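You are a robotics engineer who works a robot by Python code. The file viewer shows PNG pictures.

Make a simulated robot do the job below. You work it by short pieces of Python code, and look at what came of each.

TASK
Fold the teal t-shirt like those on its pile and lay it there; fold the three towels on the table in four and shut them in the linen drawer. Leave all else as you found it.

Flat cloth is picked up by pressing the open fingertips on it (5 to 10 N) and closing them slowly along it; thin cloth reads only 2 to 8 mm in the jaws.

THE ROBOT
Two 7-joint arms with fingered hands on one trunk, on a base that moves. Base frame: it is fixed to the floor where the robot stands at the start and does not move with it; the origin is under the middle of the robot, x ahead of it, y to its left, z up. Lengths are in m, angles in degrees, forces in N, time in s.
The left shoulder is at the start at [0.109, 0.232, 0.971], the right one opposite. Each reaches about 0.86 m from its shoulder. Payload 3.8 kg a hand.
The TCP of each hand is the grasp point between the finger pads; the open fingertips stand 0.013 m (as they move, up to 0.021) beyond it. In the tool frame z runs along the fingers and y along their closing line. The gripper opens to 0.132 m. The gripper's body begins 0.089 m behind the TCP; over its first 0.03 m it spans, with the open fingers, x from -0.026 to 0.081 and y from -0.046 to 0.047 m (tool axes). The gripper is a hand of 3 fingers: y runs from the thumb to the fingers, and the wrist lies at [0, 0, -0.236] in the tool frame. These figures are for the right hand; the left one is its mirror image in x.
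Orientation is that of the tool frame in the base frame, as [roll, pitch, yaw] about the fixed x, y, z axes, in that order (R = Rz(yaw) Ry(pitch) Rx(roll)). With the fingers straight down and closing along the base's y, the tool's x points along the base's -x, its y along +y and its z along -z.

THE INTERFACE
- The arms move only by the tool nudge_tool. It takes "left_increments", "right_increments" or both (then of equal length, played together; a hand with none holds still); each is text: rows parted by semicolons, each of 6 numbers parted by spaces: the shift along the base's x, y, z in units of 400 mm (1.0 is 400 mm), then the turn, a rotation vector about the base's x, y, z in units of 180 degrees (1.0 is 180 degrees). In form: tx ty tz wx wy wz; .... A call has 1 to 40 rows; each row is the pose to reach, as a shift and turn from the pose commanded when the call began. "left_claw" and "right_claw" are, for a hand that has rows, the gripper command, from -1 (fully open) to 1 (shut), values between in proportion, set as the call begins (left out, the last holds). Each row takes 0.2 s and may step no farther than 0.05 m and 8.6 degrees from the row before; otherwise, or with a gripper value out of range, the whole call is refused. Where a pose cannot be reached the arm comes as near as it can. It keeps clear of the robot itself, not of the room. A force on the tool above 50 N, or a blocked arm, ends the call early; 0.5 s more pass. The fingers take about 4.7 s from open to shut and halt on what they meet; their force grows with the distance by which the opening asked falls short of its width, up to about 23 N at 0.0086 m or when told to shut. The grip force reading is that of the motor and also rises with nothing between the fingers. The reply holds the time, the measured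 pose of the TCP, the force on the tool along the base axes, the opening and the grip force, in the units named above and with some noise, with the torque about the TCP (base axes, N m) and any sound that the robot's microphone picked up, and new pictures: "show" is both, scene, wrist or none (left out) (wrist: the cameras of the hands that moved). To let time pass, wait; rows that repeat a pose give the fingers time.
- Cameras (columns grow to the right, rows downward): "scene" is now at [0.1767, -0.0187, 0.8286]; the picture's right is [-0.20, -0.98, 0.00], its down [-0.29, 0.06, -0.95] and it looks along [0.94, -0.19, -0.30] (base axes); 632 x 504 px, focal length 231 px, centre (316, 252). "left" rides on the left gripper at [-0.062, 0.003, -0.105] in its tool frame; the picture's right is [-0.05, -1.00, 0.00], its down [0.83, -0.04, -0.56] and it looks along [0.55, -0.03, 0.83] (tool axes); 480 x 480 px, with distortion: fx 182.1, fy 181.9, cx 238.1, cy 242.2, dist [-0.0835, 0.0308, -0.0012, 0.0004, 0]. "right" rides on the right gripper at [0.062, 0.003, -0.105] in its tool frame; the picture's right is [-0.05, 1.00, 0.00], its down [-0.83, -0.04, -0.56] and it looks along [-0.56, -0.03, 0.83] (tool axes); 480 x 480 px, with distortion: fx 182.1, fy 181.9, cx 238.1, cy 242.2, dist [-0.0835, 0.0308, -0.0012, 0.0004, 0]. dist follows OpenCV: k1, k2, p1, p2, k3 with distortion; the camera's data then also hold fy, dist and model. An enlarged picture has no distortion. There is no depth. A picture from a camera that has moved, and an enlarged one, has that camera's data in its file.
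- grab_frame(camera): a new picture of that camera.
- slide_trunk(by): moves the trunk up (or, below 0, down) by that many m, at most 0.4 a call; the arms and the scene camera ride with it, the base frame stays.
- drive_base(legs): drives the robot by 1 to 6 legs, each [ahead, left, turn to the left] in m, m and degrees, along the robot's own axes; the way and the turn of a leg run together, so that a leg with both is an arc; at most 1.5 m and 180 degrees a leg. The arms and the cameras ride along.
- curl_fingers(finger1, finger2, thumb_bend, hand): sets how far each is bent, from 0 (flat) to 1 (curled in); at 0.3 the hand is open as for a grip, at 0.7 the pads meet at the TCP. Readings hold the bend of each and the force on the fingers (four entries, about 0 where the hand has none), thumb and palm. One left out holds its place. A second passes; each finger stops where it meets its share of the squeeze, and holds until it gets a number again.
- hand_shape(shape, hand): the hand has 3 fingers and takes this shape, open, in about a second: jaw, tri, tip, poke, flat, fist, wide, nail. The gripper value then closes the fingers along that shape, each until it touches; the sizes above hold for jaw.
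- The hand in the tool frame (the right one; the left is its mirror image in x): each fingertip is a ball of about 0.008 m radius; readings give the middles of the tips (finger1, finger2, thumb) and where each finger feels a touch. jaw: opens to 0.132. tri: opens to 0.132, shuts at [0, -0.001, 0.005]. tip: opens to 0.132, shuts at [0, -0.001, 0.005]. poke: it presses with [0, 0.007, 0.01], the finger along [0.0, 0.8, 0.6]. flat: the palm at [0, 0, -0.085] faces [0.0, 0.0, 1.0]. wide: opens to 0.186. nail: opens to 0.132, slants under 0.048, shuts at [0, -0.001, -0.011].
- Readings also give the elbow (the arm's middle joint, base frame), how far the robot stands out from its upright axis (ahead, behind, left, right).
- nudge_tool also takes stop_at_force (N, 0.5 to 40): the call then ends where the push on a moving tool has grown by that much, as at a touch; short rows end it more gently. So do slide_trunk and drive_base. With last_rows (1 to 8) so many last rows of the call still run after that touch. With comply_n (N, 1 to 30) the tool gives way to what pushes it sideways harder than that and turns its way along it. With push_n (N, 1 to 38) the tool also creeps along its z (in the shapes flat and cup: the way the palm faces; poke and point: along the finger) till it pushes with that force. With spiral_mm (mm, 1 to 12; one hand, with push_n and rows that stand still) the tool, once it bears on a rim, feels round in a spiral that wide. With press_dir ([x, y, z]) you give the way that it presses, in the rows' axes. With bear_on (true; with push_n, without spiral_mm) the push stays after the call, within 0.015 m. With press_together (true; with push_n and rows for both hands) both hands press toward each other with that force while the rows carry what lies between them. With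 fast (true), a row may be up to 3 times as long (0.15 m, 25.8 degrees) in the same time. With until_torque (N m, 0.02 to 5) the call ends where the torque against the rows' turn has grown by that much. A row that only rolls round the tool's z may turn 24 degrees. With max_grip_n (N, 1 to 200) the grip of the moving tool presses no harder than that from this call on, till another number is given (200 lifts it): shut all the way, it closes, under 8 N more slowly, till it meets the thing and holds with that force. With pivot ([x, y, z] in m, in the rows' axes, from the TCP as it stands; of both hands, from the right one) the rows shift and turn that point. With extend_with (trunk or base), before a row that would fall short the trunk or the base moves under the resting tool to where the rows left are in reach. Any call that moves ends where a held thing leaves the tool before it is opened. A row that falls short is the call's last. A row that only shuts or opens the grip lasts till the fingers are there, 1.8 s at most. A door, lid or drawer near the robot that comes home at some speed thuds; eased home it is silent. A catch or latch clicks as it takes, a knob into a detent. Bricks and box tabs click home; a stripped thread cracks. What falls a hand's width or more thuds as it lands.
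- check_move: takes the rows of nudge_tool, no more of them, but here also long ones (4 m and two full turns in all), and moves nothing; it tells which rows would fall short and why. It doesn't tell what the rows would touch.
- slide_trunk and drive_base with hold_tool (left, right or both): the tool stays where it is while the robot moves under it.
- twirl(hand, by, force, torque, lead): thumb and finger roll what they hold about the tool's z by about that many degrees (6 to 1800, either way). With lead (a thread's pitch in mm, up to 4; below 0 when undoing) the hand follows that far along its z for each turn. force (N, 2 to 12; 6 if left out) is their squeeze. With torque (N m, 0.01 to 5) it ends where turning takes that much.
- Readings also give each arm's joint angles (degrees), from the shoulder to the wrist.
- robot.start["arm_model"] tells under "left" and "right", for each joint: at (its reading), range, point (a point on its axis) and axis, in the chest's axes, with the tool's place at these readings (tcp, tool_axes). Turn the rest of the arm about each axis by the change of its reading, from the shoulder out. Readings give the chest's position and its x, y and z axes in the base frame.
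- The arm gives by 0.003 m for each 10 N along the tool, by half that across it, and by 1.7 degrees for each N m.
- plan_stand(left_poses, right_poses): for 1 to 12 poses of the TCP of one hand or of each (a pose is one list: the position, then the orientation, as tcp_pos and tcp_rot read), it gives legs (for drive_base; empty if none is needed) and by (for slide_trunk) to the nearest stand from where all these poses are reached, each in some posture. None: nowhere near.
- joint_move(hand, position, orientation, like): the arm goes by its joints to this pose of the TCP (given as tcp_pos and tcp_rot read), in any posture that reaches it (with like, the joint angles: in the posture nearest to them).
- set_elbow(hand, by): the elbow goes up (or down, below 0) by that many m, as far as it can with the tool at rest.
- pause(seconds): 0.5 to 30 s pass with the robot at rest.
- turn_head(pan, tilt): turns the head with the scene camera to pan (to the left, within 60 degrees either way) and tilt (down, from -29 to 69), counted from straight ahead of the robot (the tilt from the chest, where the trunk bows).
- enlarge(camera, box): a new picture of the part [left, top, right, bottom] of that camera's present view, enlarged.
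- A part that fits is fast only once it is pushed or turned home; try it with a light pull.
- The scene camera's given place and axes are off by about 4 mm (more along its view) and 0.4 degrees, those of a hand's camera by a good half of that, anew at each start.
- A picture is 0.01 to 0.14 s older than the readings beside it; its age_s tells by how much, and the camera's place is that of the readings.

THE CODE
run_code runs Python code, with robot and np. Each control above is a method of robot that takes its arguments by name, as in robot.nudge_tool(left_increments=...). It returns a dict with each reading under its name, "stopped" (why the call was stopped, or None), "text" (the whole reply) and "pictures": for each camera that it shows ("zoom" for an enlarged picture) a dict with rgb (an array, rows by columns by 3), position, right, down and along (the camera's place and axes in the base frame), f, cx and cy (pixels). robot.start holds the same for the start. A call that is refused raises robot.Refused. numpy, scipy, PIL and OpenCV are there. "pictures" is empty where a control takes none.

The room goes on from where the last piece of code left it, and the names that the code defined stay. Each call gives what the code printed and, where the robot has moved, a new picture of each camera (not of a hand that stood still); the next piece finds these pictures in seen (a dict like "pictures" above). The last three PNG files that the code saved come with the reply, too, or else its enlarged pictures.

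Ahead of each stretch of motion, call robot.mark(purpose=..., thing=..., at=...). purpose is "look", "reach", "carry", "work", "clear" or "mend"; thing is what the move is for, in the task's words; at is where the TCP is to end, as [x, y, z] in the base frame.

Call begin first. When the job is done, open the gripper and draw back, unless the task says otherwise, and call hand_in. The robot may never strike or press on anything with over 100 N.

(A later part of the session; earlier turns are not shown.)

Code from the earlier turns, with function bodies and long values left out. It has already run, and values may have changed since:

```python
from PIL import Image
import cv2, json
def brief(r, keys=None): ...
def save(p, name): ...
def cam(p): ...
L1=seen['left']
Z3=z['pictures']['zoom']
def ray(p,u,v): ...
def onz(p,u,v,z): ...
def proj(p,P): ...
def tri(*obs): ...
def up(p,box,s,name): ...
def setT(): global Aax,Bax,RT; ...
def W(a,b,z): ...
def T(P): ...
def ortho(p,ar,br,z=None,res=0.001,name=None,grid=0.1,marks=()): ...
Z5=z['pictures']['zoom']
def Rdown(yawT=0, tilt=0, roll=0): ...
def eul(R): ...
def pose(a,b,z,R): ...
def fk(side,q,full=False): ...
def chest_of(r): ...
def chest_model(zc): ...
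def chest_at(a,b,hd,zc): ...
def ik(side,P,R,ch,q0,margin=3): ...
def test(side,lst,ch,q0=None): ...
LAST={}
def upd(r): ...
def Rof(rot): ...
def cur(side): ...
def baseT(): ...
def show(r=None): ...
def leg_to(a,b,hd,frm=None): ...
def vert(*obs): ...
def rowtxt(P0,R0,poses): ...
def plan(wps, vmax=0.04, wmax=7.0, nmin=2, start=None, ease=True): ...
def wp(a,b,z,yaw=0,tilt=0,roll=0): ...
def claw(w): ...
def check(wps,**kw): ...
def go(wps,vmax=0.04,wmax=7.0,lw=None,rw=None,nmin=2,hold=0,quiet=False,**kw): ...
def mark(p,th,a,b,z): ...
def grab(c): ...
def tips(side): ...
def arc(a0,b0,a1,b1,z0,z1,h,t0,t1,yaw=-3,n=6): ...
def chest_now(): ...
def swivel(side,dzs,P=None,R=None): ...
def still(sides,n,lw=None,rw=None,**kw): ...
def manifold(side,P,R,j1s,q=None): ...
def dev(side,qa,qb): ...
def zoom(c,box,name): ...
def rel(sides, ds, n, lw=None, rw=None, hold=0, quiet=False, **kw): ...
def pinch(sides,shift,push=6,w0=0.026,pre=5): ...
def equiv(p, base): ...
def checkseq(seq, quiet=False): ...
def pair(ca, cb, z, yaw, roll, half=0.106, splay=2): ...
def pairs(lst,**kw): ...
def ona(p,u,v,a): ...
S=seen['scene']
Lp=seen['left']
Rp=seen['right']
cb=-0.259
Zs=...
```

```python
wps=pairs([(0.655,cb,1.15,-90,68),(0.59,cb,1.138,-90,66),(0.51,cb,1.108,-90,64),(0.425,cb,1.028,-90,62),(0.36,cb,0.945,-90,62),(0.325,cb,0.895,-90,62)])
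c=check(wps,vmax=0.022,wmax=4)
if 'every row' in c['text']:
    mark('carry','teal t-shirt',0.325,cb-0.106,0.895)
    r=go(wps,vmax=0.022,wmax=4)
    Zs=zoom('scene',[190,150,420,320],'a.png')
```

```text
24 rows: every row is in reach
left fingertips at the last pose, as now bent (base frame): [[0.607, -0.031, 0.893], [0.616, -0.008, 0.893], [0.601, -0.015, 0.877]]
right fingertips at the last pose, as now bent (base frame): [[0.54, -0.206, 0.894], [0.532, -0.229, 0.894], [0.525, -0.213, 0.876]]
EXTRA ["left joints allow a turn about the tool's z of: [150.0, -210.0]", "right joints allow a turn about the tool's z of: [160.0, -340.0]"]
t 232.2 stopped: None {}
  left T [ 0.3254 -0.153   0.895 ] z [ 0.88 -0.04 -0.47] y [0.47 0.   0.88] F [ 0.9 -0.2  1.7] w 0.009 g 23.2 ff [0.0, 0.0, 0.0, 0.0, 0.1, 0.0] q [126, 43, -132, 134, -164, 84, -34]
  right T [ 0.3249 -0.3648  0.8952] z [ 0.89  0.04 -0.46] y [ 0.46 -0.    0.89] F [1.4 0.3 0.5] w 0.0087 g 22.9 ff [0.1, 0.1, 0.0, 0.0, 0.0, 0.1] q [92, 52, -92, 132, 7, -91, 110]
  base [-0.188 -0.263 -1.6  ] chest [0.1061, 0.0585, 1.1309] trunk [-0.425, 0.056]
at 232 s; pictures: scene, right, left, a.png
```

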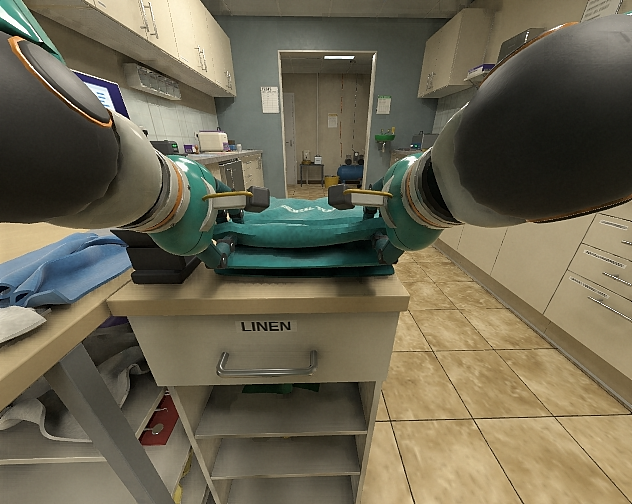

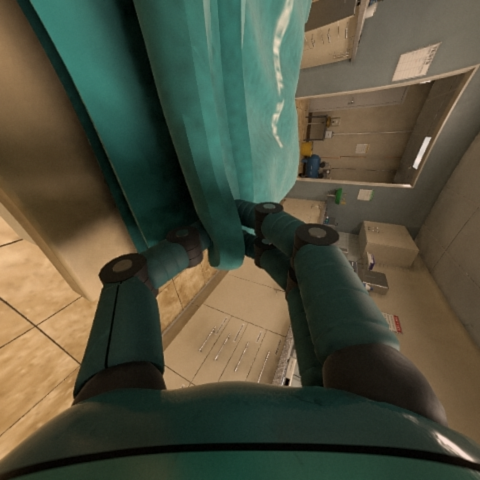

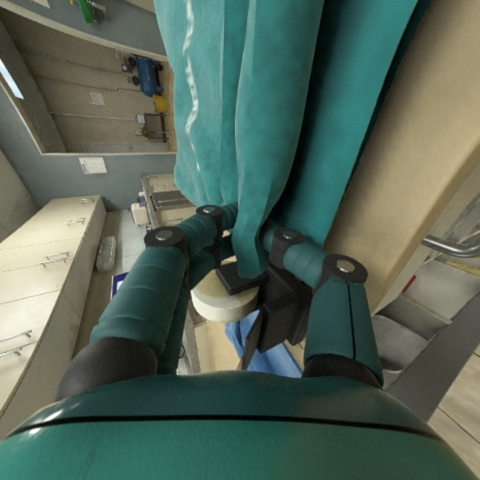

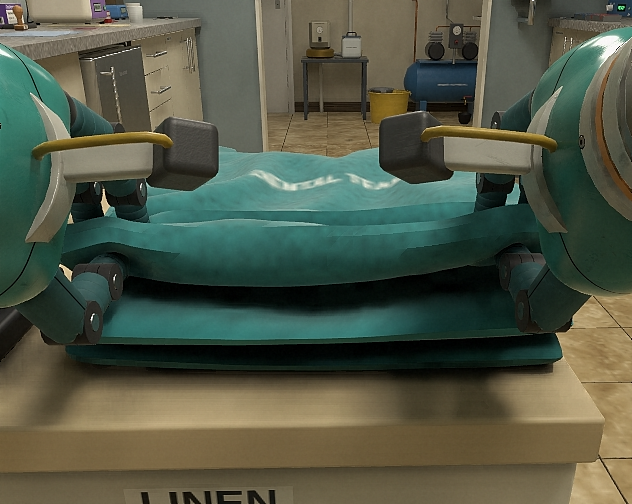

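```python
r=go(pairs([(0.312,cb,0.886,-90,60)]),vmax=0.008,wmax=2,quiet=True)
mark('clear','teal t-shirt',0.26,cb-0.12,0.96)
r=still(['left','right'],4,lw=0.03,rw=0.03)
wps={'left':[wp(0.285,-0.153,0.889,-90,2,52),wp(0.255,-0.153,0.90,-90,2,40),wp(0.235,-0.14,0.99,-90,0,25)],'right':[wp(0.285,-0.365,0.889,-90,-2,52),wp(0.255,-0.365,0.90,-90,-2,40),wp(0.235,-0.38,0.99,-90,0,25)]}
c=check(wps,vmax=0.02,wmax=5)
if 'every row' in c['text']:
    r=go(wps,vmax=0.02,wmax=5)
    Zs=zoom('scene',[190,160,420,320],'a.png')
```

```text
EXTRA ["left joints allow a turn about the tool's z of: [160.0, -210.0]", "right joints allow a turn about the tool's z of: [160.0, -340.0]"]
EXTRA ['left_mean force: [1.32, -0.44, 3.18]', 'right_mean force: [1.16, -0.09, 0.77]']
t 239.5 stopped: None {}
  left T [ 0.3116 -0.153   0.8858] z [ 0.86 -0.03 -0.5 ] y [ 0.5  -0.    0.86] F [ 0.5 -0.   1.8] w 0.0298 g 5.5 ff [0.1, 0.0, 0.0, 0.0, 0.1, 0.0] q [125, 43, -132, 135, -163, 85, -34]
  right T [ 0.3123 -0.3652  0.8863] z [ 0.86  0.03 -0.5 ] y [ 0.5  -0.    0.86] F [0.9 0.4 0.7] w 0.0308 g 0.1 ff [0.0, 0.0, 0.0, 0.1, 0.0, 0.0] q [92, 51, -92, 133, 10, -93, 109]
  base [-0.188 -0.263 -1.6  ] chest [0.1061, 0.0585, 1.1306] trunk [-0.425, 0.056]
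11 rows: every row is in reach
left fingertips at the last pose, as now bent (base frame): [[0.544, 0.008, 0.996], [0.552, 0.031, 0.995], [0.513, 0.033, 0.979]]
right fingertips at the last pose, as now bent (base frame): [[0.467, -0.194, 0.994], [0.459, -0.216, 0.995], [0.422, -0.189, 0.975]]
EXTRA ["left joints allow a turn about the tool's z of: [150.0, -290.0]", "right joints allow a turn about the tool's z of: [110.0, -340.0]", 'stopped in row 5 (left hand): the held thing left the tool; the commanded pose is now the measured one']
t 241.0 stopped: stopped in row 5 (left hand): the held thing left the tool; the commanded pose is now the measured one {}
  left T [ 0.2577 -0.1532  0.898 ] z [ 0.66 -0.04 -0.75] y [ 0.75 -0.    0.66] F [ 0.5 -0.4  1.1] w 0.0301 g 0.1 ff [0.0, 0.1, 0.0, 0.1, 0.0, 0.0] q [136, 50, -128, 142, -142, 68, -42]
  right T [ 0.2569 -0.3648  0.8979] z [ 0.66  0.04 -0.75] y [0.75 0.   0.66] F [0.7 0.5 0.4] w 0.0308 g 0.0 ff [0.0, 0.0, 0.1, 0.0, 0.0, 0.0] q [97, 55, -83, 140, 38, -92, 107]
  base [-0.188 -0.263 -1.6  ] chest [0.1072, 0.058, 1.1283] trunk [-0.425, 0.056]
at 241 s; pictures: scene, right, left, a.png
```

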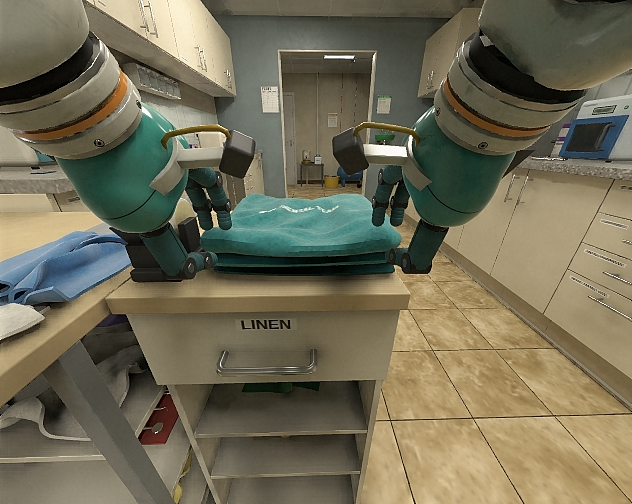

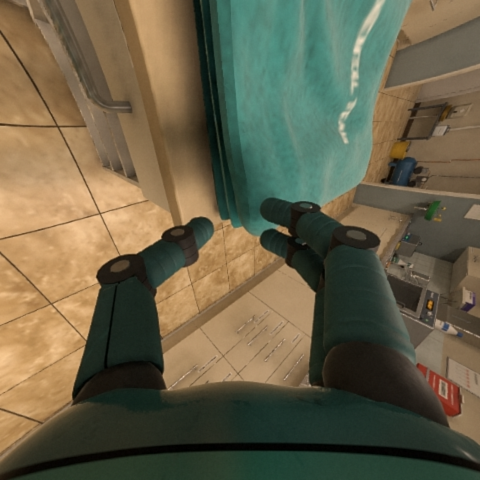

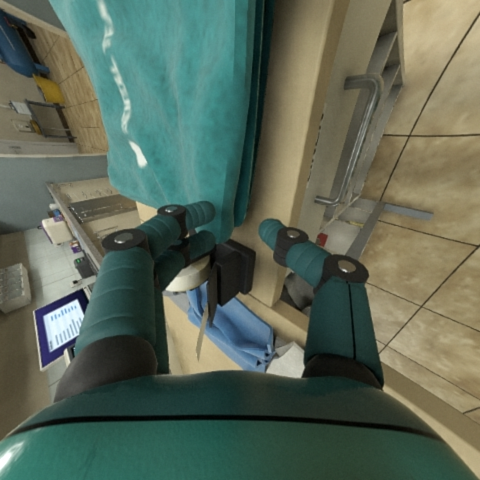

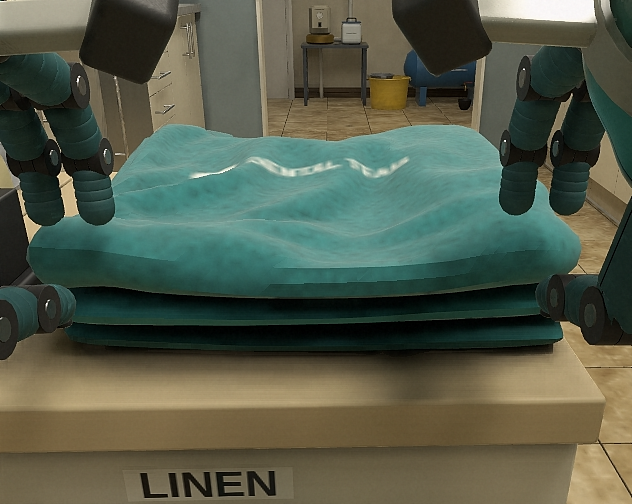

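```python
wps={'left':[wp(0.24,-0.145,0.96,-85,0,28),wp(0.24,0.05,1.07,-45,0,5),wp(0.26,0.12,1.08,-10,0,0)],'right':[wp(0.24,-0.37,0.96,-85,0,28),wp(0.28,-0.30,1.04,-45,0,5),wp(0.33,-0.27,1.05,-5,0,0)]}
c=check(wps)
if 'every row' in c['text']:
    mark('clear','teal t-shirt',0.33,-0.27,1.05)
    r=go(wps,lw=0.05,rw=0.09)
    Rp=grab('right');Lp=grab('left')
    ortho(Rp,(0.2,0.75),(-0.5,0.0),z=0.875,res=0.0007,grid=0.05,name='a.png');ortho(Lp,(-0.05,0.55),(-0.1,0.4),z=0.83,res=0.0007,grid=0.05,name='b.png');Zs=zoom('scene',[190,160,420,320],'c.png')
```

```text
15 rows: every row is in reach
left fingertips at the last pose, as now bent (base frame): [[0.669, 0.273, 1.075], [0.649, 0.286, 1.075], [0.634, 0.24, 1.076]]
right fingertips at the last pose, as now bent (base frame): [[0.57, -0.103, 1.044], [0.592, -0.113, 1.044], [0.559, -0.15, 1.045]]
EXTRA ["left joints allow a turn about the tool's z of: [100.0, -240.0]", "right joints allow a turn about the tool's z of: [190.0, -150.0]"]
t 244.5 stopped: None {}
  left T [0.2602 0.1199 1.0796] z [ 0.  0. -1.] y [0.17 0.98 0.  ] F [ 0.  -0.3  0.3] w 0.0498 g 0.1 ff [0.1, 0.1, 0.0, 0.1, 0.0, 0.0] q [148, 97, -115, 100, -66, 95, -70]
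  right T [ 0.3304 -0.2702  1.0497] z [-0.  0. -1.] y [0.09 1.   0.  ] F [ 0.1  0.2 -0.1] w 0.0881 g 0.2 ff [0.0, 0.0, 0.0, 0.0, 0.0, 0.0] q [120, 34, -68, 73, 100, -102, -19]
  base [-0.188 -0.263 -1.6  ] chest [0.1073, 0.0579, 1.1284] trunk [-0.425, 0.056]
at 244 s; pictures: scene, right, left, a.png, b.png, c.png
```

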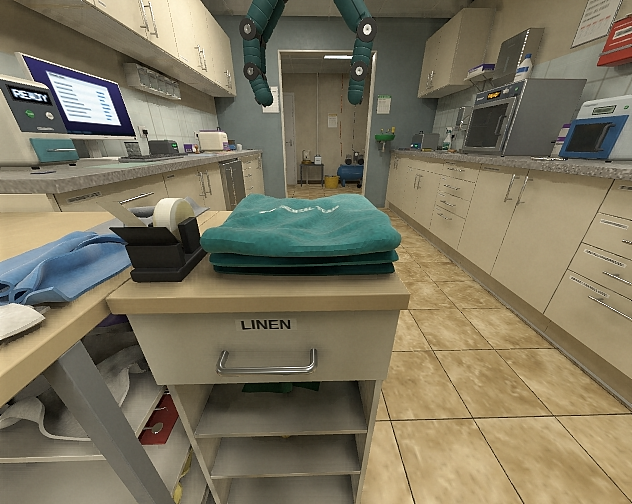

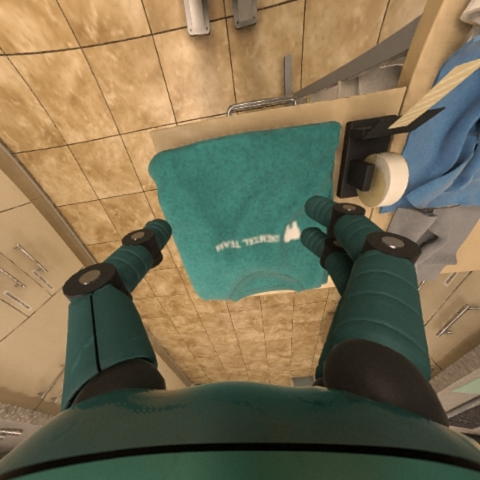

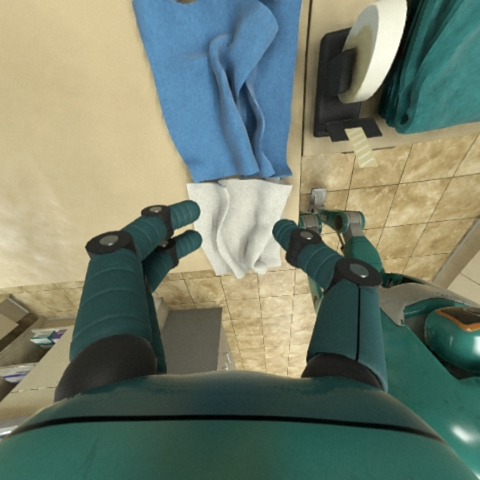

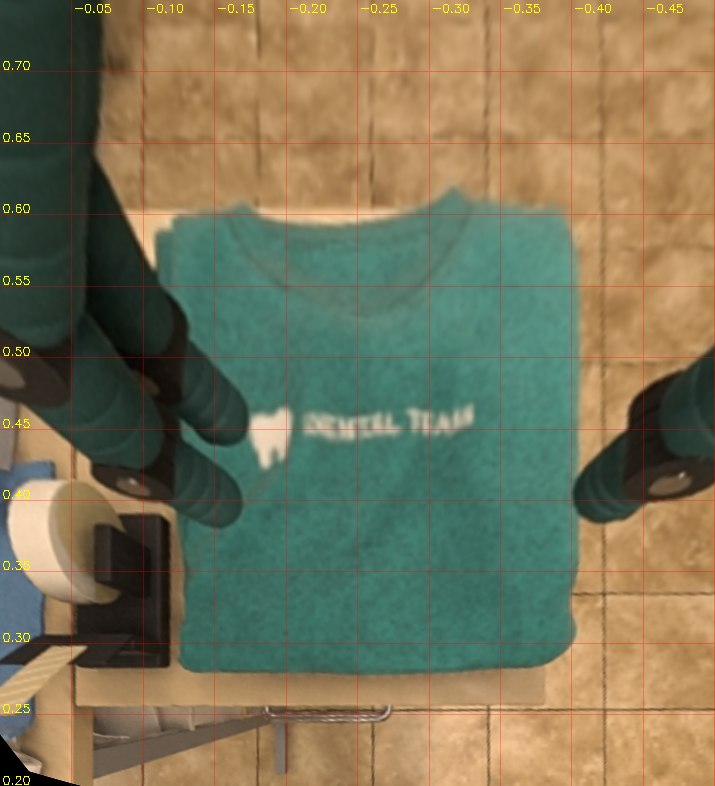

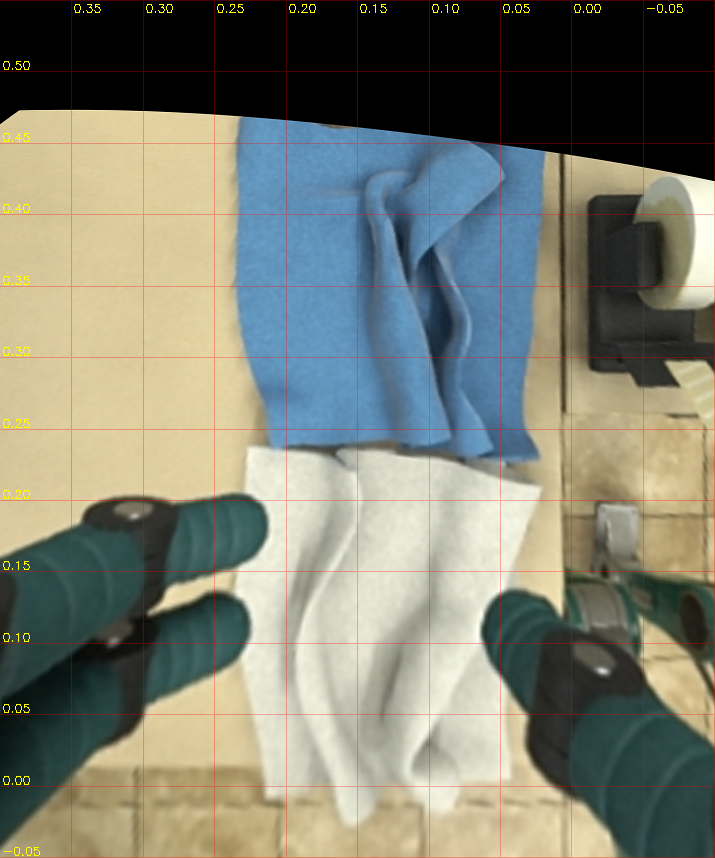

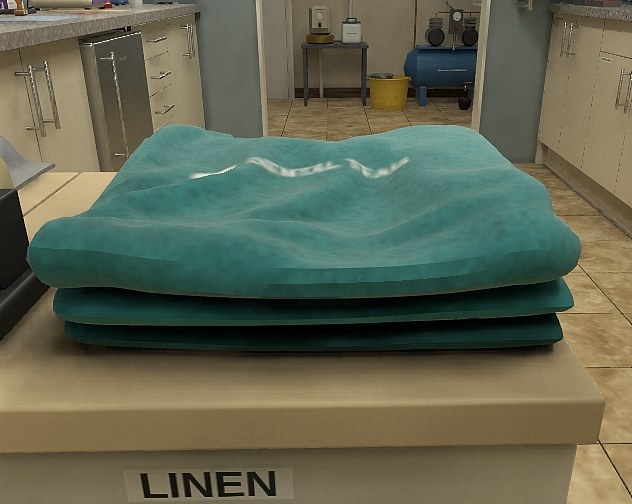

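```python
S=seen['scene']; SP2=S; RP2=Rp; LP2=Lp
Zh=zoom('scene',[190,310,350,400],'a.png'); Zr=zoom('right',[215,80,315,140],'b.png'); Zt=zoom('scene',[0,170,220,345],'c.png')
```

```text
at 244 s; pictures: a.png, b.png, c.png
```

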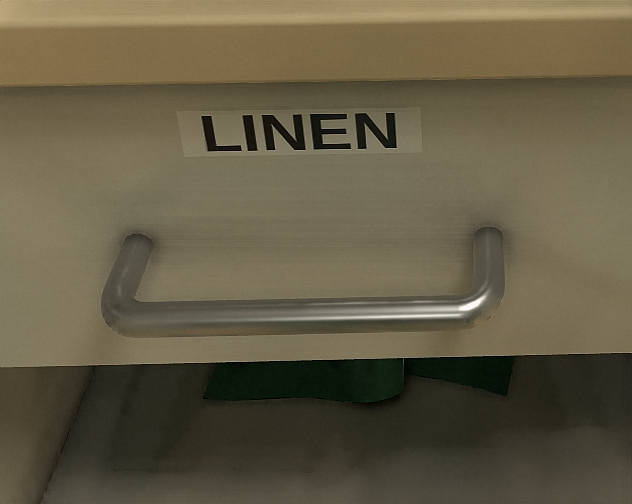

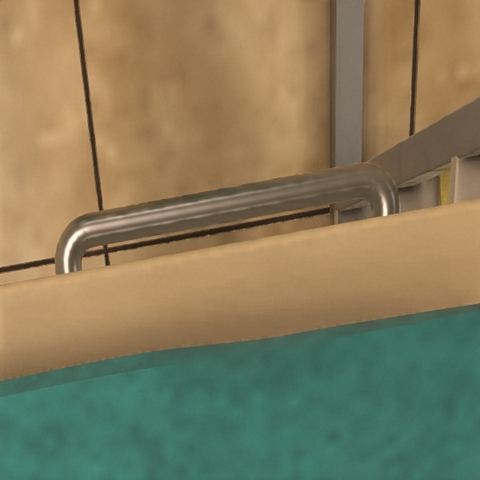

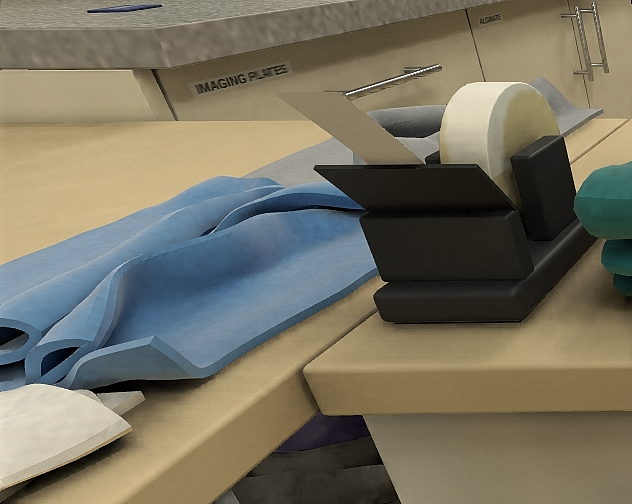

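```python
for n,obs in dict(hl=((Zh,120,315),(Zr,380,180)),hr=((Zh,487,308),(Zr,76,234))).items():
    X,e=tri(*obs); print(n,T(X).round(4),e)
def onzT(p,u,v,z): return T(onz(p,u,v,z))
print('legs',onzT(Zh,139,243,0.697),onzT(Zh,488,236,0.697),'front bottom',ona(S,160,385,0.275),ona(S,386,380,0.275),'top',ona(S,128,314,0.275),ona(S,400,311,0.275))
B1=(-0.29,0.28,0)
for yaw,rl in ((-90,50),(90,-50)):
  print(yaw); checkseq([(B1,{'right':wp(0.2,-0.2,0.9,yaw/2,20)}),(B1,{'right':wp(0.18,-0.2,0.745,yaw,0,rl)}),(B1,{'right':wp(0.238,-0.2,0.697,yaw,0,rl)}),(B1,{'right':wp(0.1,-0.2,0.697,yaw,0,rl)}),(B1,{'right':wp(-0.06,-0.2,0.697,yaw,0,rl)})])
```

```text
hl [ 0.2363 -0.139   0.7007] [0.0018, 0.0018]
hr [ 0.2364 -0.2712  0.7   ] [0.0002, 0.0002]
legs [ 0.27178857 -0.13169037  0.697     ] [ 0.27172382 -0.27184206  0.697     ] front bottom [ 0.275      -0.00619245  0.61963111] [ 0.275      -0.39966682  0.6188483 ] top [ 0.275      -0.00438185  0.77459339] [ 0.275      -0.40086878  0.77182616]
-90
every row is in reach
90
every row is in reach
at 244 s; pictures: scene
```

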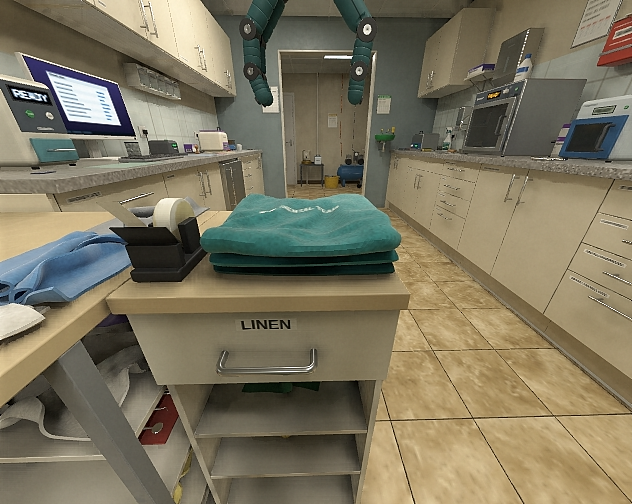

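```python
mark('reach','linen drawer',0.19,-0.204,0.725)
r=upd(robot.drive_base(legs=[leg_to(-0.29,0.26,0)])); show(r)
r=upd(robot.turn_head(pan=-25,tilt=35)); ST1=r['pictures']['scene']
RT1=grab('right')
ortho(RT1,(-0.05,0.75),(-0.1,0.45),z=0.828,res=0.001,grid=0.05,name='a.png')
wps={'right':[wp(0.16,0.0,1.04,-30,0,10),wp(0.12,-0.17,0.92,-70,0,40),wp(0.15,-0.204,0.77,-90,0,60),wp(0.19,-0.204,0.726,-90,0,60)]}
c=check(wps)
```

```text
t 249.4 stopped: None {}
  left T [0.1509 0.6477 1.0798] z [ 0.  0. -1.] y [0.15 0.99 0.  ] F [ 0.4  0.3 -0.2] w 0.0498 g 0.0 ff [0.1, 0.0, 0.0, 0.0, 0.0, 0.0] q [148, 97, -115, 100, -66, 95, -70]
  right T [0.228  0.2587 1.0495] z [-0.  0. -1.] y [0.07 1.   0.  ] F [ 0.1  0.6 -0.1] w 0.0881 g 0.1 ff [0.0, 0.1, 0.1, 0.0, 0.1, 0.1] q [120, 34, -68, 73, 100, -102, -19]
  base [-0.295  0.252 -0.1  ] chest [0.202, 0.5787, 1.1282] trunk [-0.425, 0.056]
20 rows: every row is in reach
right fingertips at the last pose, as now bent (base frame): [[0.497, -0.016, 0.768], [0.488, -0.039, 0.769], [0.442, -0.008, 0.677]]
at 251 s; pictures: scene, right, left, a.png
```

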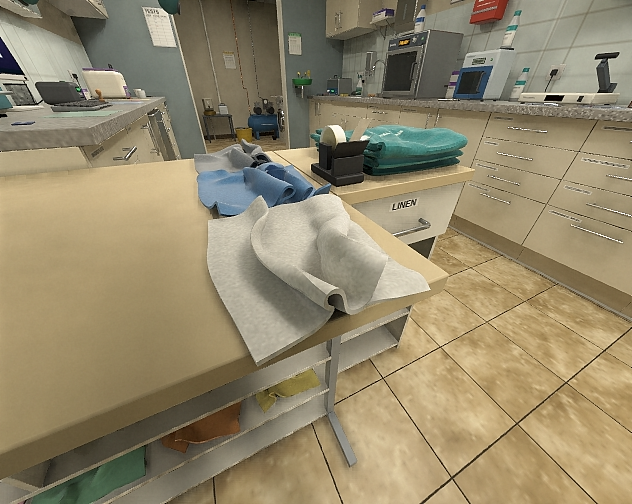

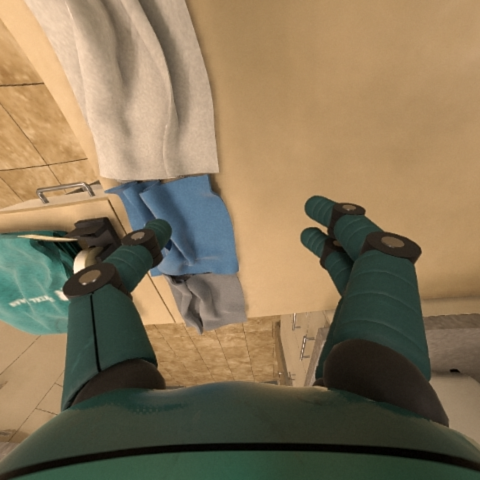

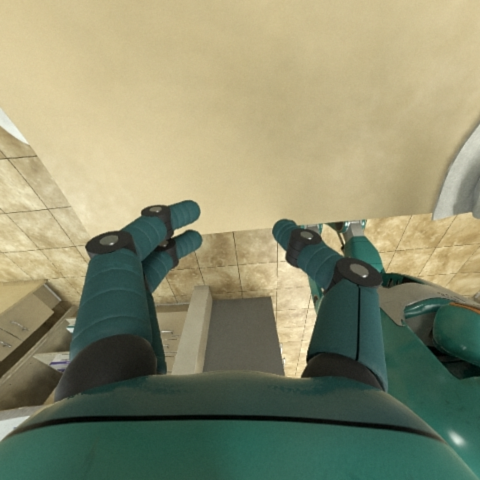

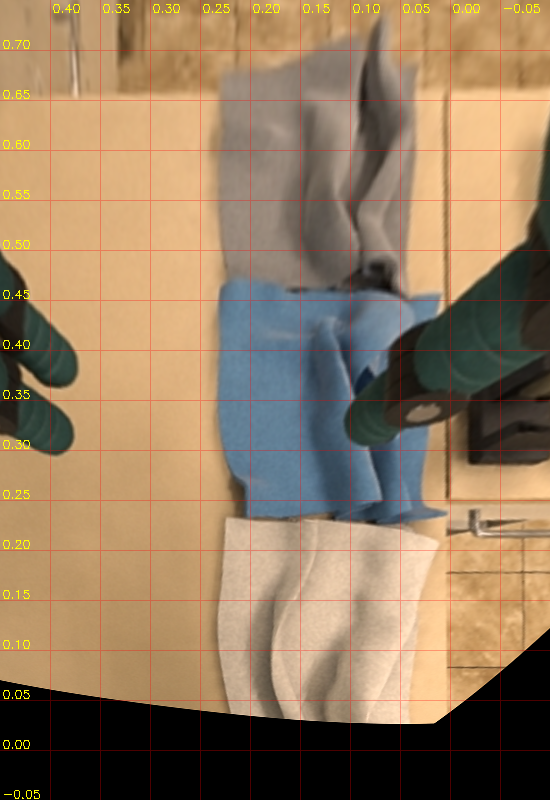

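```python
r=go(wps,rw=0.042)
Rp=grab('right'); ZS=zoom('scene',[340,170,480,280],'a.png')
im=np.ascontiguousarray(Rp['rgb']).copy()
for b in (-0.15,-0.204,-0.26):
    u,v=proj(Rp,W(0.234,b,0.70))[0]; cv2.circle(im,(int(u),int(v)),3,(255,0,0),1)
Image.fromarray(im).resize((960,960)).save('b.png')
```

```text
EXTRA ["right joints allow a turn about the tool's z of: [20.0, -330.0]"]
t 256.5 stopped: None {}
  left T [0.1507 0.6475 1.0803] z [ 0.  0. -1.] y [0.15 0.99 0.  ] F [ 0.1  0.2 -0.4] w 0.0498 g 0.0 ff [0.0, 0.0, 0.1, 0.0, 0.0, 0.1] q [147, 97, -112, 100, -67, 96, -70]
  right T [ 0.1906 -0.204   0.7262] z [ 0.87 -0.   -0.5 ] y [ 0.5  -0.    0.87] F [0.9 0.  0.7] w 0.0423 g 0.0 ff [0.0, 0.0, 0.1, 0.0, 0.0, 0.0] q [78, 86, -124, 107, -48, -50, 154]
  base [-0.295  0.252 -0.1  ] chest [0.2022, 0.5782, 1.1274] trunk [-0.425, 0.056]
at 257 s; pictures: scene, right, a.png, b.png
```

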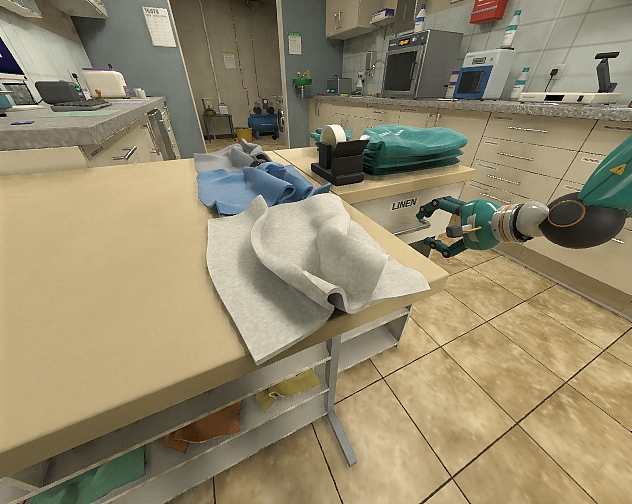

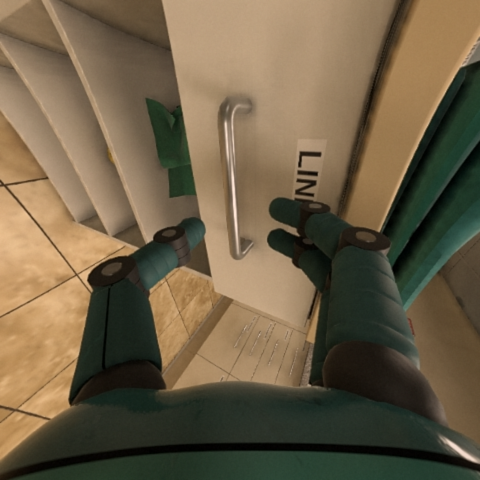

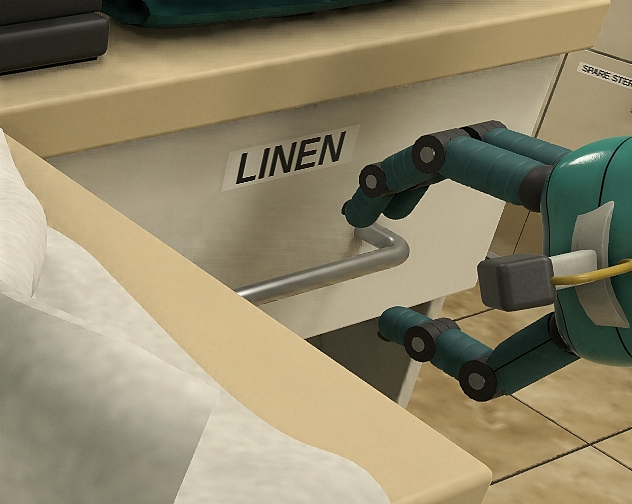

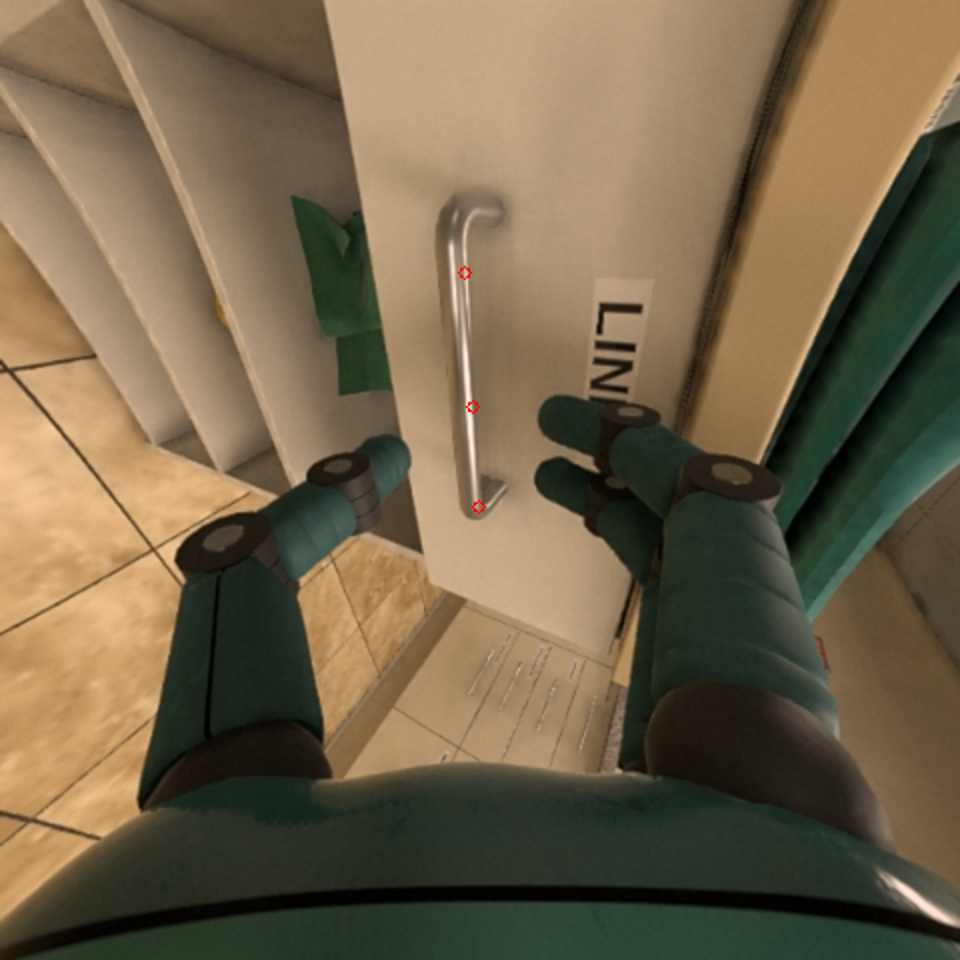

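```python
mark('reach','linen drawer',0.237,-0.204,0.694)
r=go({'right':[wp(0.215,-0.204,0.708,-90,0,60),wp(0.237,-0.204,0.694,-90,0,60)]},vmax=0.012,rw=0.034,quiet=True)
r=still(['right'],5,rw=0)
wps={'right':[wp(0.037,-0.204,0.694,-90,0,60)]}
c=check(wps,vmax=0.015)
if 'every row' in c['text']:
    mark('work','linen drawer',0.037,-0.204,0.694)
    r=go(wps,vmax=0.015,comply_n=8)
```

```text
EXTRA ["right joints allow a turn about the tool's z of: [20.0, -340.0]"]
EXTRA ['left_mean force: [0.44, -0.07, -0.08]', 'right_mean force: [3.15, -0.98, 0.8]', 'right_touch: [[0.0113, 0.004, -0.0003], [-0.0119, 0.0039, 0.0015], [0.0, -0.0054, -0.0008]]']
t 260.7 stopped: None {}
  left T [0.1513 0.6471 1.0799] z [ 0.  0. -1.] y [0.15 0.99 0.  ] F [ 0.5  0.1 -0.2] w 0.0498 g 0.1 ff [0.0, 0.0, 0.1, 0.1, 0.0, 0.0] q [147, 97, -113, 100, -67, 96, -70]
  right T [ 0.2397 -0.2038  0.6921] z [ 0.87 -0.   -0.5 ] y [ 0.5  -0.    0.87] F [ 7.  -0.3  0.8] w 0.0049 g 23.3 ff [8.3, 8.2, 0.0, 0.0, 17.0, 0.1] q [71, 79, -113, 94, -47, -44, 155]
  base [-0.295  0.252 -0.1  ] chest [0.2024, 0.5778, 1.1281] trunk [-0.425, 0.056]
14 rows: every row is in reach
right fingertips at the last pose, as now bent (base frame): [[0.33, 0.049, 0.7], [0.322, 0.027, 0.7], [0.317, 0.041, 0.686]]
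EXTRA ['right_touch: [[0.0102, 0.0046, 0.0008], [-0.0121, 0.0048, 0.0005], [-0.0001, -0.0044, -0.0002]]', "right joints allow a turn about the tool's z of: [20.0, -330.0]"]
t 264.0 stopped: None {}
  left T [0.1517 0.647  1.0795] z [ 0.  0. -1.] y [0.15 0.99 0.  ] F [-0.1  0.3 -0.4] w 0.0498 g 0.0 ff [0.1, 0.0, 0.0, 0.0, 0.1, 0.1] q [147, 97, -113, 100, -67, 95, -70]
  right T [ 0.0403 -0.204   0.6944] z [ 0.87  0.   -0.49] y [0.49 0.   0.87] F [12.5 -0.7  0.9] w 0.0041 g 22.8 ff [10.2, 8.9, 0.0, 0.0, 17.3, 0.0] q [49, 89, -115, 114, -64, -66, 154]
  base [-0.295  0.252 -0.1  ] chest [0.2028, 0.5776, 1.1281] trunk [-0.425, 0.056]
at 264 s; pictures: scene, right
```

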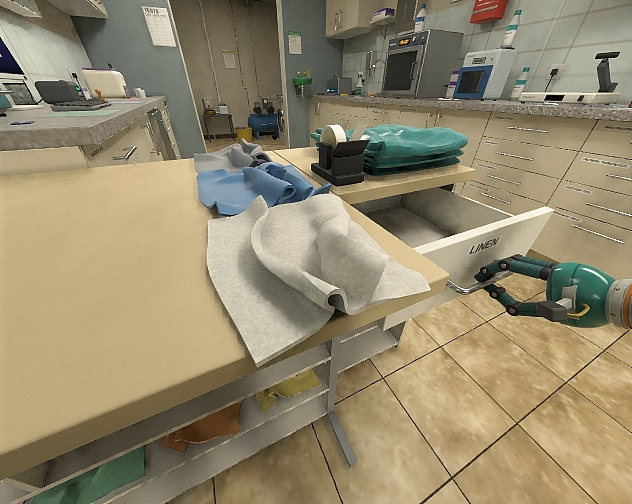

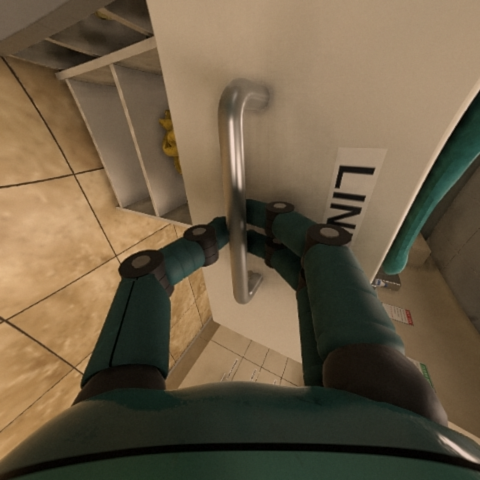

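```python
mark('work','linen drawer',-0.04,-0.204,0.694)
r=rel(['right'],{'right':(-0.08,0,0)},10,stop_at_force=10)
```

```text
EXTRA ['right_touch: [[0.0106, 0.0047, 0.0003], [-0.0121, 0.0054, 0.0], [0.0004, -0.0041, 0.0006]]']
t 267.6 stopped: None {}
  left T [0.1515 0.6471 1.0795] z [ 0.  0. -1.] y [0.15 0.99 0.  ] F [-0.   0.1 -0.1] w 0.0498 g 0.0 ff [0.0, 0.0, 0.1, 0.1, 0.0, 0.0] q [147, 97, -113, 100, -67, 95, -70]
  right T [-0.0389 -0.2038  0.6951] z [ 0.87  0.   -0.49] y [ 0.49 -0.    0.87] F [12.6 -0.4  0.5] w 0.0041 g 23.0 ff [10.2, 9.0, 0.0, 0.1, 17.3, 0.0] q [41, 89, -119, 116, -71, -77, 155]
  base [-0.295  0.252 -0.1  ] chest [0.2026, 0.5778, 1.1283] trunk [-0.425, 0.056]
at 268 s; pictures: scene, right
```

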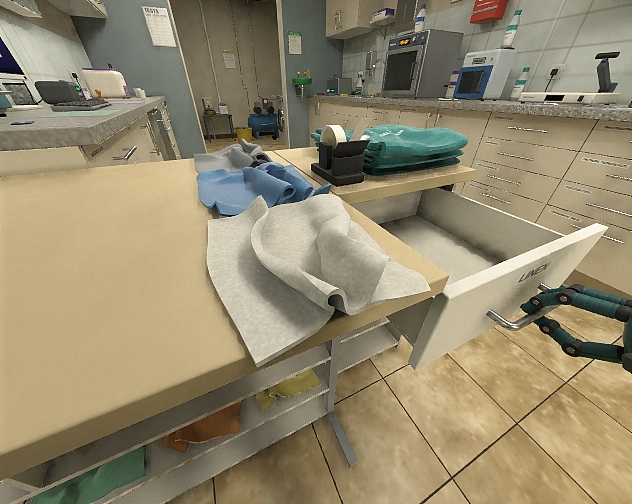

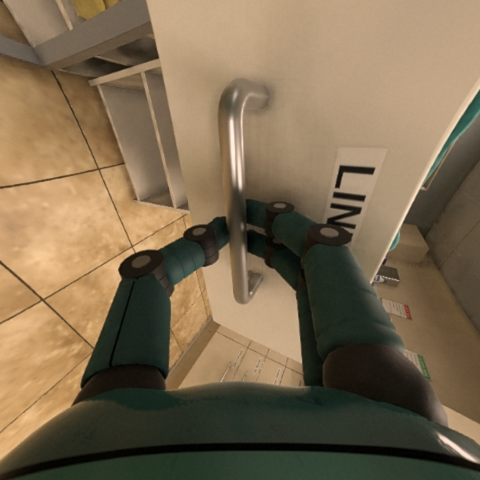

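```python
def ikpath(side,wps,**kw):
    res=plan({side:wps},**kw)[side]; q=LAST[side+'_joint angles']; ch=chest_now(); out=[]
    for P,R_ in res:
        q,e,er=ik(side,P,R_,ch,q); out.append((np.round(q).astype(int).tolist(),round(e,3)))
    for o in out[::3]+[out[-1]]: print('  ',o)
w=[wp(-0.07,-0.21,0.715,-90,0,58),wp(-0.07,-0.24,0.81,-75,0,28),wp(0.02,-0.23,0.90,-45,0,8),wp(0.11,-0.19,0.98,-15,0,0)]
c=check({'right':w}); ikpath('right',w)
if 'every row' in c['text']:
    mark('clear','linen drawer',0.11,-0.19,0.98)
    r=still(['right'],4,rw=0.034)
    r=go({'right':w},rw=0.06)
    RD=grab('right'); SD=grab('scene'); ZD=zoom('scene',[350,170,620,380],'a.png')
```

```text
16 rows: right hand would fall short: row 6, 7, 8, 9, 10, 11, 12, 13, 14, 15 (row 6: joint 7 at its end (1 is at the shoulder); short by 0.007 m and 2.0 degrees; another posture of the arm reaches the last pose; with extend_with the robot looks for a place from which the rows are in reach)
right fingertips at the last pose, as now bent (base frame): [[0.383, 0.042, 0.975], [0.402, 0.028, 0.975], [0.382, 0.021, 0.977]]
   ([40, 91, -121, 119, -73, -78, 155], np.float64(0.0))
   ([46, 118, -115, 130, -80, -42, 158], np.float64(0.0))
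   ([80, 141, -117, 132, -67, 16, 140], np.float64(0.0))
   ([80, 133, -91, 126, -70, 46, 144], np.float64(0.0))
   ([86, 121, -76, 118, -71, 71, 137], np.float64(0.0))
   ([92, 108, -69, 110, -74, 87, 130], np.float64(0.0))
   ([92, 108, -69, 110, -74, 87, 130], np.float64(0.0))
at 268 s; pictures: scene
```

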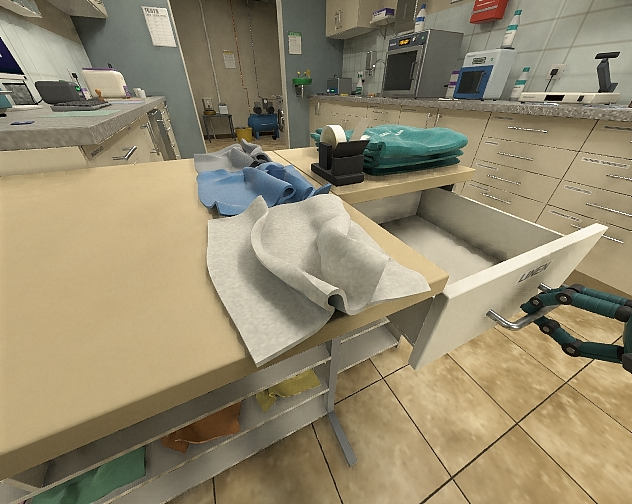

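```python
for w in ([wp(-0.07,-0.21,0.715,-90,0,60),wp(-0.055,-0.22,0.83,-90,0,62),wp(0.08,-0.2,0.92,-80,0,55),wp(0.13,-0.12,0.99,-50,0,25),wp(0.16,-0.05,1.0,-15,0,0)],
          [wp(-0.07,-0.21,0.715,-90,0,60),wp(-0.055,-0.22,0.84,-80,0,60),wp(0.09,-0.2,0.94,-65,0,55),wp(0.14,-0.14,1.0,-45,0,25),wp(0.16,-0.08,1.0,-15,0,0)]):
    c=check({'right':w}); ikpath('right',w)
```

```text
23 rows: every row is in reach
right fingertips at the last pose, as now bent (base frame): [[0.48, 0.154, 0.995], [0.5, 0.14, 0.995], [0.48, 0.133, 0.997]]
   ([40, 90, -121, 117, -73, -79, 155], np.float64(0.0))
   ([41, 110, -121, 131, -82, -73, 157], np.float64(0.0))
   ([46, 131, -104, 139, -81, -46, 165], np.float64(0.0))
   ([75, 136, -97, 136, -77, -5, 169], np.float64(0.0))
   ([86, 131, -82, 130, -67, 31, 163], np.float64(0.0))
   ([91, 117, -70, 122, -66, 59, 163], np.float64(0.0))
   ([96, 102, -67, 116, -71, 78, 160], np.float64(0.0))
   ([102, 89, -67, 111, -75, 92, 154], np.float64(0.0))
   ([102, 87, -68, 110, -76, 94, 153], np.float64(0.0))
22 rows: right hand would fall short: row 7, 8, 9, 10, 11, 12, 13, 14, 15, 16, 17, 18, 19, 20, 21, 22 (row 7: joint 7 at its end (1 is at the shoulder); short by 0.036 m and 3.0 degrees; another posture of the arm reaches the last pose; with extend_with the robot looks for a place from which the rows are in reach)
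right fingertips at the last pose, as now bent (base frame): [[0.469, 0.126, 0.995], [0.489, 0.112, 0.995], [0.469, 0.105, 0.997]]
   ([40, 90, -121, 117, -73, -79, 155], np.float64(0.0))
   ([42, 112, -121, 128, -89, -68, 161], np.float64(0.0))
   ([19, 131, -85, 136, -90, -57, 169], np.float64(0.007))
   ([121, 144, -125, 125, -52, 26, 128], np.float64(0.0))
   ([115, 129, -103, 121, -62, 46, 148], np.float64(0.0))
   ([118, 114, -95, 115, -66, 66, 153], np.float64(0.0))
   ([120, 101, -94, 111, -69, 78, 149], np.float64(0.0))
   ([122, 92, -94, 109, -72, 86, 146], np.float64(0.0))
   ([122, 92, -94, 109, -72, 86, 146], np.float64(0.0))
at 268 s; pictures: scene
```

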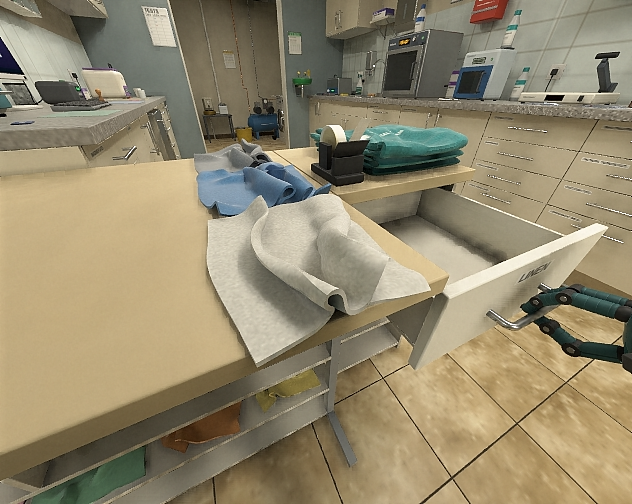

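```python
ch=chest_now()
def jsim(side,qa,qb,n=9):
    for f in np.linspace(0,1,n):
        p,R_,pts=fk(side,qa+(qb-qa)*f,True); print('   tcp',T(ch[0]+ch[1]@p).round(3),'wrist',T(ch[0]+ch[1]@pts[5]).round(2),'elbow',T(ch[0]+ch[1]@pts[3]).round(2))
for st in (wp(-0.075,-0.21,0.72,-90,0,60),wp(-0.06,-0.215,0.84,-90,0,60)):
  qa,_,_=ik('right',*st,ch,LAST['right_joint angles'])
  for tg in (wp(0.14,-0.12,1.0,0),):
    qb,e,er=ik('right',*tg,ch,[70,90,-40,115,90,-95,-25]); print(np.round(qa),np.round(qb),e); jsim('right',qa,qb)
```

```text
[  38.   93. -122.  120.  -76.  -81.  155.] [  73.   92.  -35.  109.  101. -101.  -51.] 6.237379811301723e-07
   tcp [-0.075 -0.21   0.72 ] wrist [-0.28 -0.21  0.84] elbow [-0.19 -0.31  1.11]
   tcp [ 0.011 -0.278  0.739] wrist [-0.2  -0.2   0.83] elbow [-0.18 -0.31  1.11]
   tcp [ 0.069 -0.333  0.772] wrist [-0.11 -0.19  0.84] elbow [-0.16 -0.3   1.11]
   tcp [ 0.101 -0.365  0.805] wrist [-0.03 -0.18  0.87] elbow [-0.15 -0.3   1.12]
   tcp [ 0.119 -0.369  0.83 ] wrist [ 0.04 -0.17  0.92] elbow [-0.13 -0.29  1.12]
   tcp [ 0.131 -0.342  0.851] wrist [ 0.09 -0.15  0.98] elbow [-0.12 -0.29  1.13]
   tcp [ 0.143 -0.284  0.879] wrist [ 0.13 -0.14  1.06] elbow [-0.11 -0.29  1.15]
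   tcp [ 0.15  -0.206  0.927] wrist [ 0.15 -0.13  1.15] elbow [-0.11 -0.28  1.16]
   tcp [ 0.14 -0.12  1.  ] wrist [ 0.14 -0.12  1.24] elbow [-0.1  -0.28  1.17]
[  39.  120. -117.  138.  -84.  -67.  159.] [  73.   92.  -35.  109.  101. -101.  -51.] 6.237379811301723e-07
   tcp [-0.06  -0.215  0.84 ] wrist [-0.26 -0.21  0.96] elbow [-0.24 -0.29  1.25]
   tcp [ 0.014 -0.282  0.855] wrist [-0.2  -0.22  0.94] elbow [-0.22 -0.29  1.23]
   tcp [ 0.07  -0.337  0.879] wrist [-0.13 -0.22  0.94] elbow [-0.21 -0.3   1.21]
   tcp [ 0.104 -0.373  0.9  ] wrist [-0.05 -0.2   0.95] elbow [-0.19 -0.3   1.2 ]
   tcp [ 0.123 -0.383  0.911] wrist [ 0.01 -0.19  0.98] elbow [-0.18 -0.3   1.19]
   tcp [ 0.135 -0.36   0.914] wrist [ 0.07 -0.17  1.03] elbow [-0.16 -0.3   1.18]
   tcp [ 0.145 -0.303  0.919] wrist [ 0.11 -0.15  1.09] elbow [-0.14 -0.29  1.18]
   tcp [ 0.15  -0.217  0.944] wrist [ 0.13 -0.13  1.16] elbow [-0.12 -0.29  1.17]
   tcp [ 0.14 -0.12  1.  ] wrist [ 0.14 -0.12  1.24] elbow [-0.1  -0.28  1.17]
at 268 s; pictures: none, as the robot has not moved
```

```python
w=[wp(-0.07,-0.21,0.715,-90,0,60),wp(-0.06,-0.215,0.80,-90,0,60),wp(-0.04,-0.22,0.86,-90,0,60)]
c=check({'right':w})
if 'every row' in c['text']:
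    mark('clear','linen drawer',0.14,-0.14,1.0)
    r=still(['right'],4,rw=0.034)
    r=go({'right':w})
    P,R_=wp(0.14,-0.14,1.0,0)
    r=upd(robot.joint_move(hand='right',position=P.round(4).tolist(),orientation=eul(R_),like=[73,85,-35,109,98,-103,-50])); show(r)
    RD=grab('right'); SD=grab('scene'); ZD=zoom('scene',[350,170,620,380],'a.png')
```

```text
6 rows: every row is in reach
right fingertips at the last pose, as now bent (base frame): [[0.249, 0.064, 0.864], [0.24, 0.041, 0.865], [0.235, 0.056, 0.851]]
EXTRA ['left_mean force: [-0.03, 0.04, -0.28]', 'right_mean force: [2.3, -0.79, -0.81]']
t 270.3 stopped: None {}
  left T [0.1507 0.6474 1.0799] z [ 0.  0. -1.] y [0.15 0.99 0.  ] F [-0.1  0.1 -0.3] w 0.0498 g 0.1 ff [0.0, 0.0, 0.1, 0.1, 0.0, 0.0] q [147, 97, -113, 100, -67, 95, -70]
  right T [-0.0365 -0.2038  0.6938] z [ 0.87  0.   -0.49] y [ 0.49 -0.    0.87] F [1.1 0.1 0.5] w 0.0347 g 0.1 ff [0.0, 0.1, 0.1, 0.0, 0.0, 0.1] q [42, 89, -119, 116, -70, -77, 155]
  base [-0.295  0.252 -0.1  ] chest [0.2016, 0.5785, 1.1284] trunk [-0.425, 0.056]
EXTRA ["right joints allow a turn about the tool's z of: [10.0, -330.0]"]
t 272.1 stopped: None {}
  left T [0.1507 0.6472 1.0799] z [ 0.  0. -1.] y [0.15 0.99 0.  ] F [-0.   0.1 -0.1] w 0.0498 g 0.0 ff [0.0, 0.0, 0.0, 0.0, 0.0, 0.0] q [147, 97, -112, 100, -67, 96, -70]
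  right T [-0.049  -0.2196  0.8617] z [ 0.86 -0.   -0.51] y [0.51 0.   0.86] F [1.  0.3 0.6] w 0.0348 g 0.1 ff [0.0, 0.0, 0.0, 0.0, 0.0, 0.1] q [44, 127, -117, 140, -84, -60, 162]
  base [-0.295  0.252 -0.1  ] chest [0.2018, 0.5781, 1.1275] trunk [-0.425, 0.056]
t 277.4 stopped: None {}
  left T [0.1507 0.6473 1.08  ] z [ 0.  0. -1.] y [0.15 0.99 0.  ] F [ 0.3  0.2 -0.2] w 0.0498 g 0.0 ff [0.1, 0.0, 0.1, 0.0, 0.0, 0.0] q [147, 97, -113, 100, -67, 96, -70]
  right T [ 0.1397 -0.1401  1.0005] z [-0.  0. -1.] y [-0.  1.  0.] F [ 0.1  0.2 -0.1] w 0.0348 g 0.1 ff [0.0, 0.0, 0.1, 0.1, 0.0, 0.1] q [69, 93, -31, 107, 101, -102, -55]
  base [-0.295  0.252 -0.1  ] chest [0.2017, 0.5782, 1.1278] trunk [-0.425, 0.056]
at 277 s; pictures: scene, right, a.png
```

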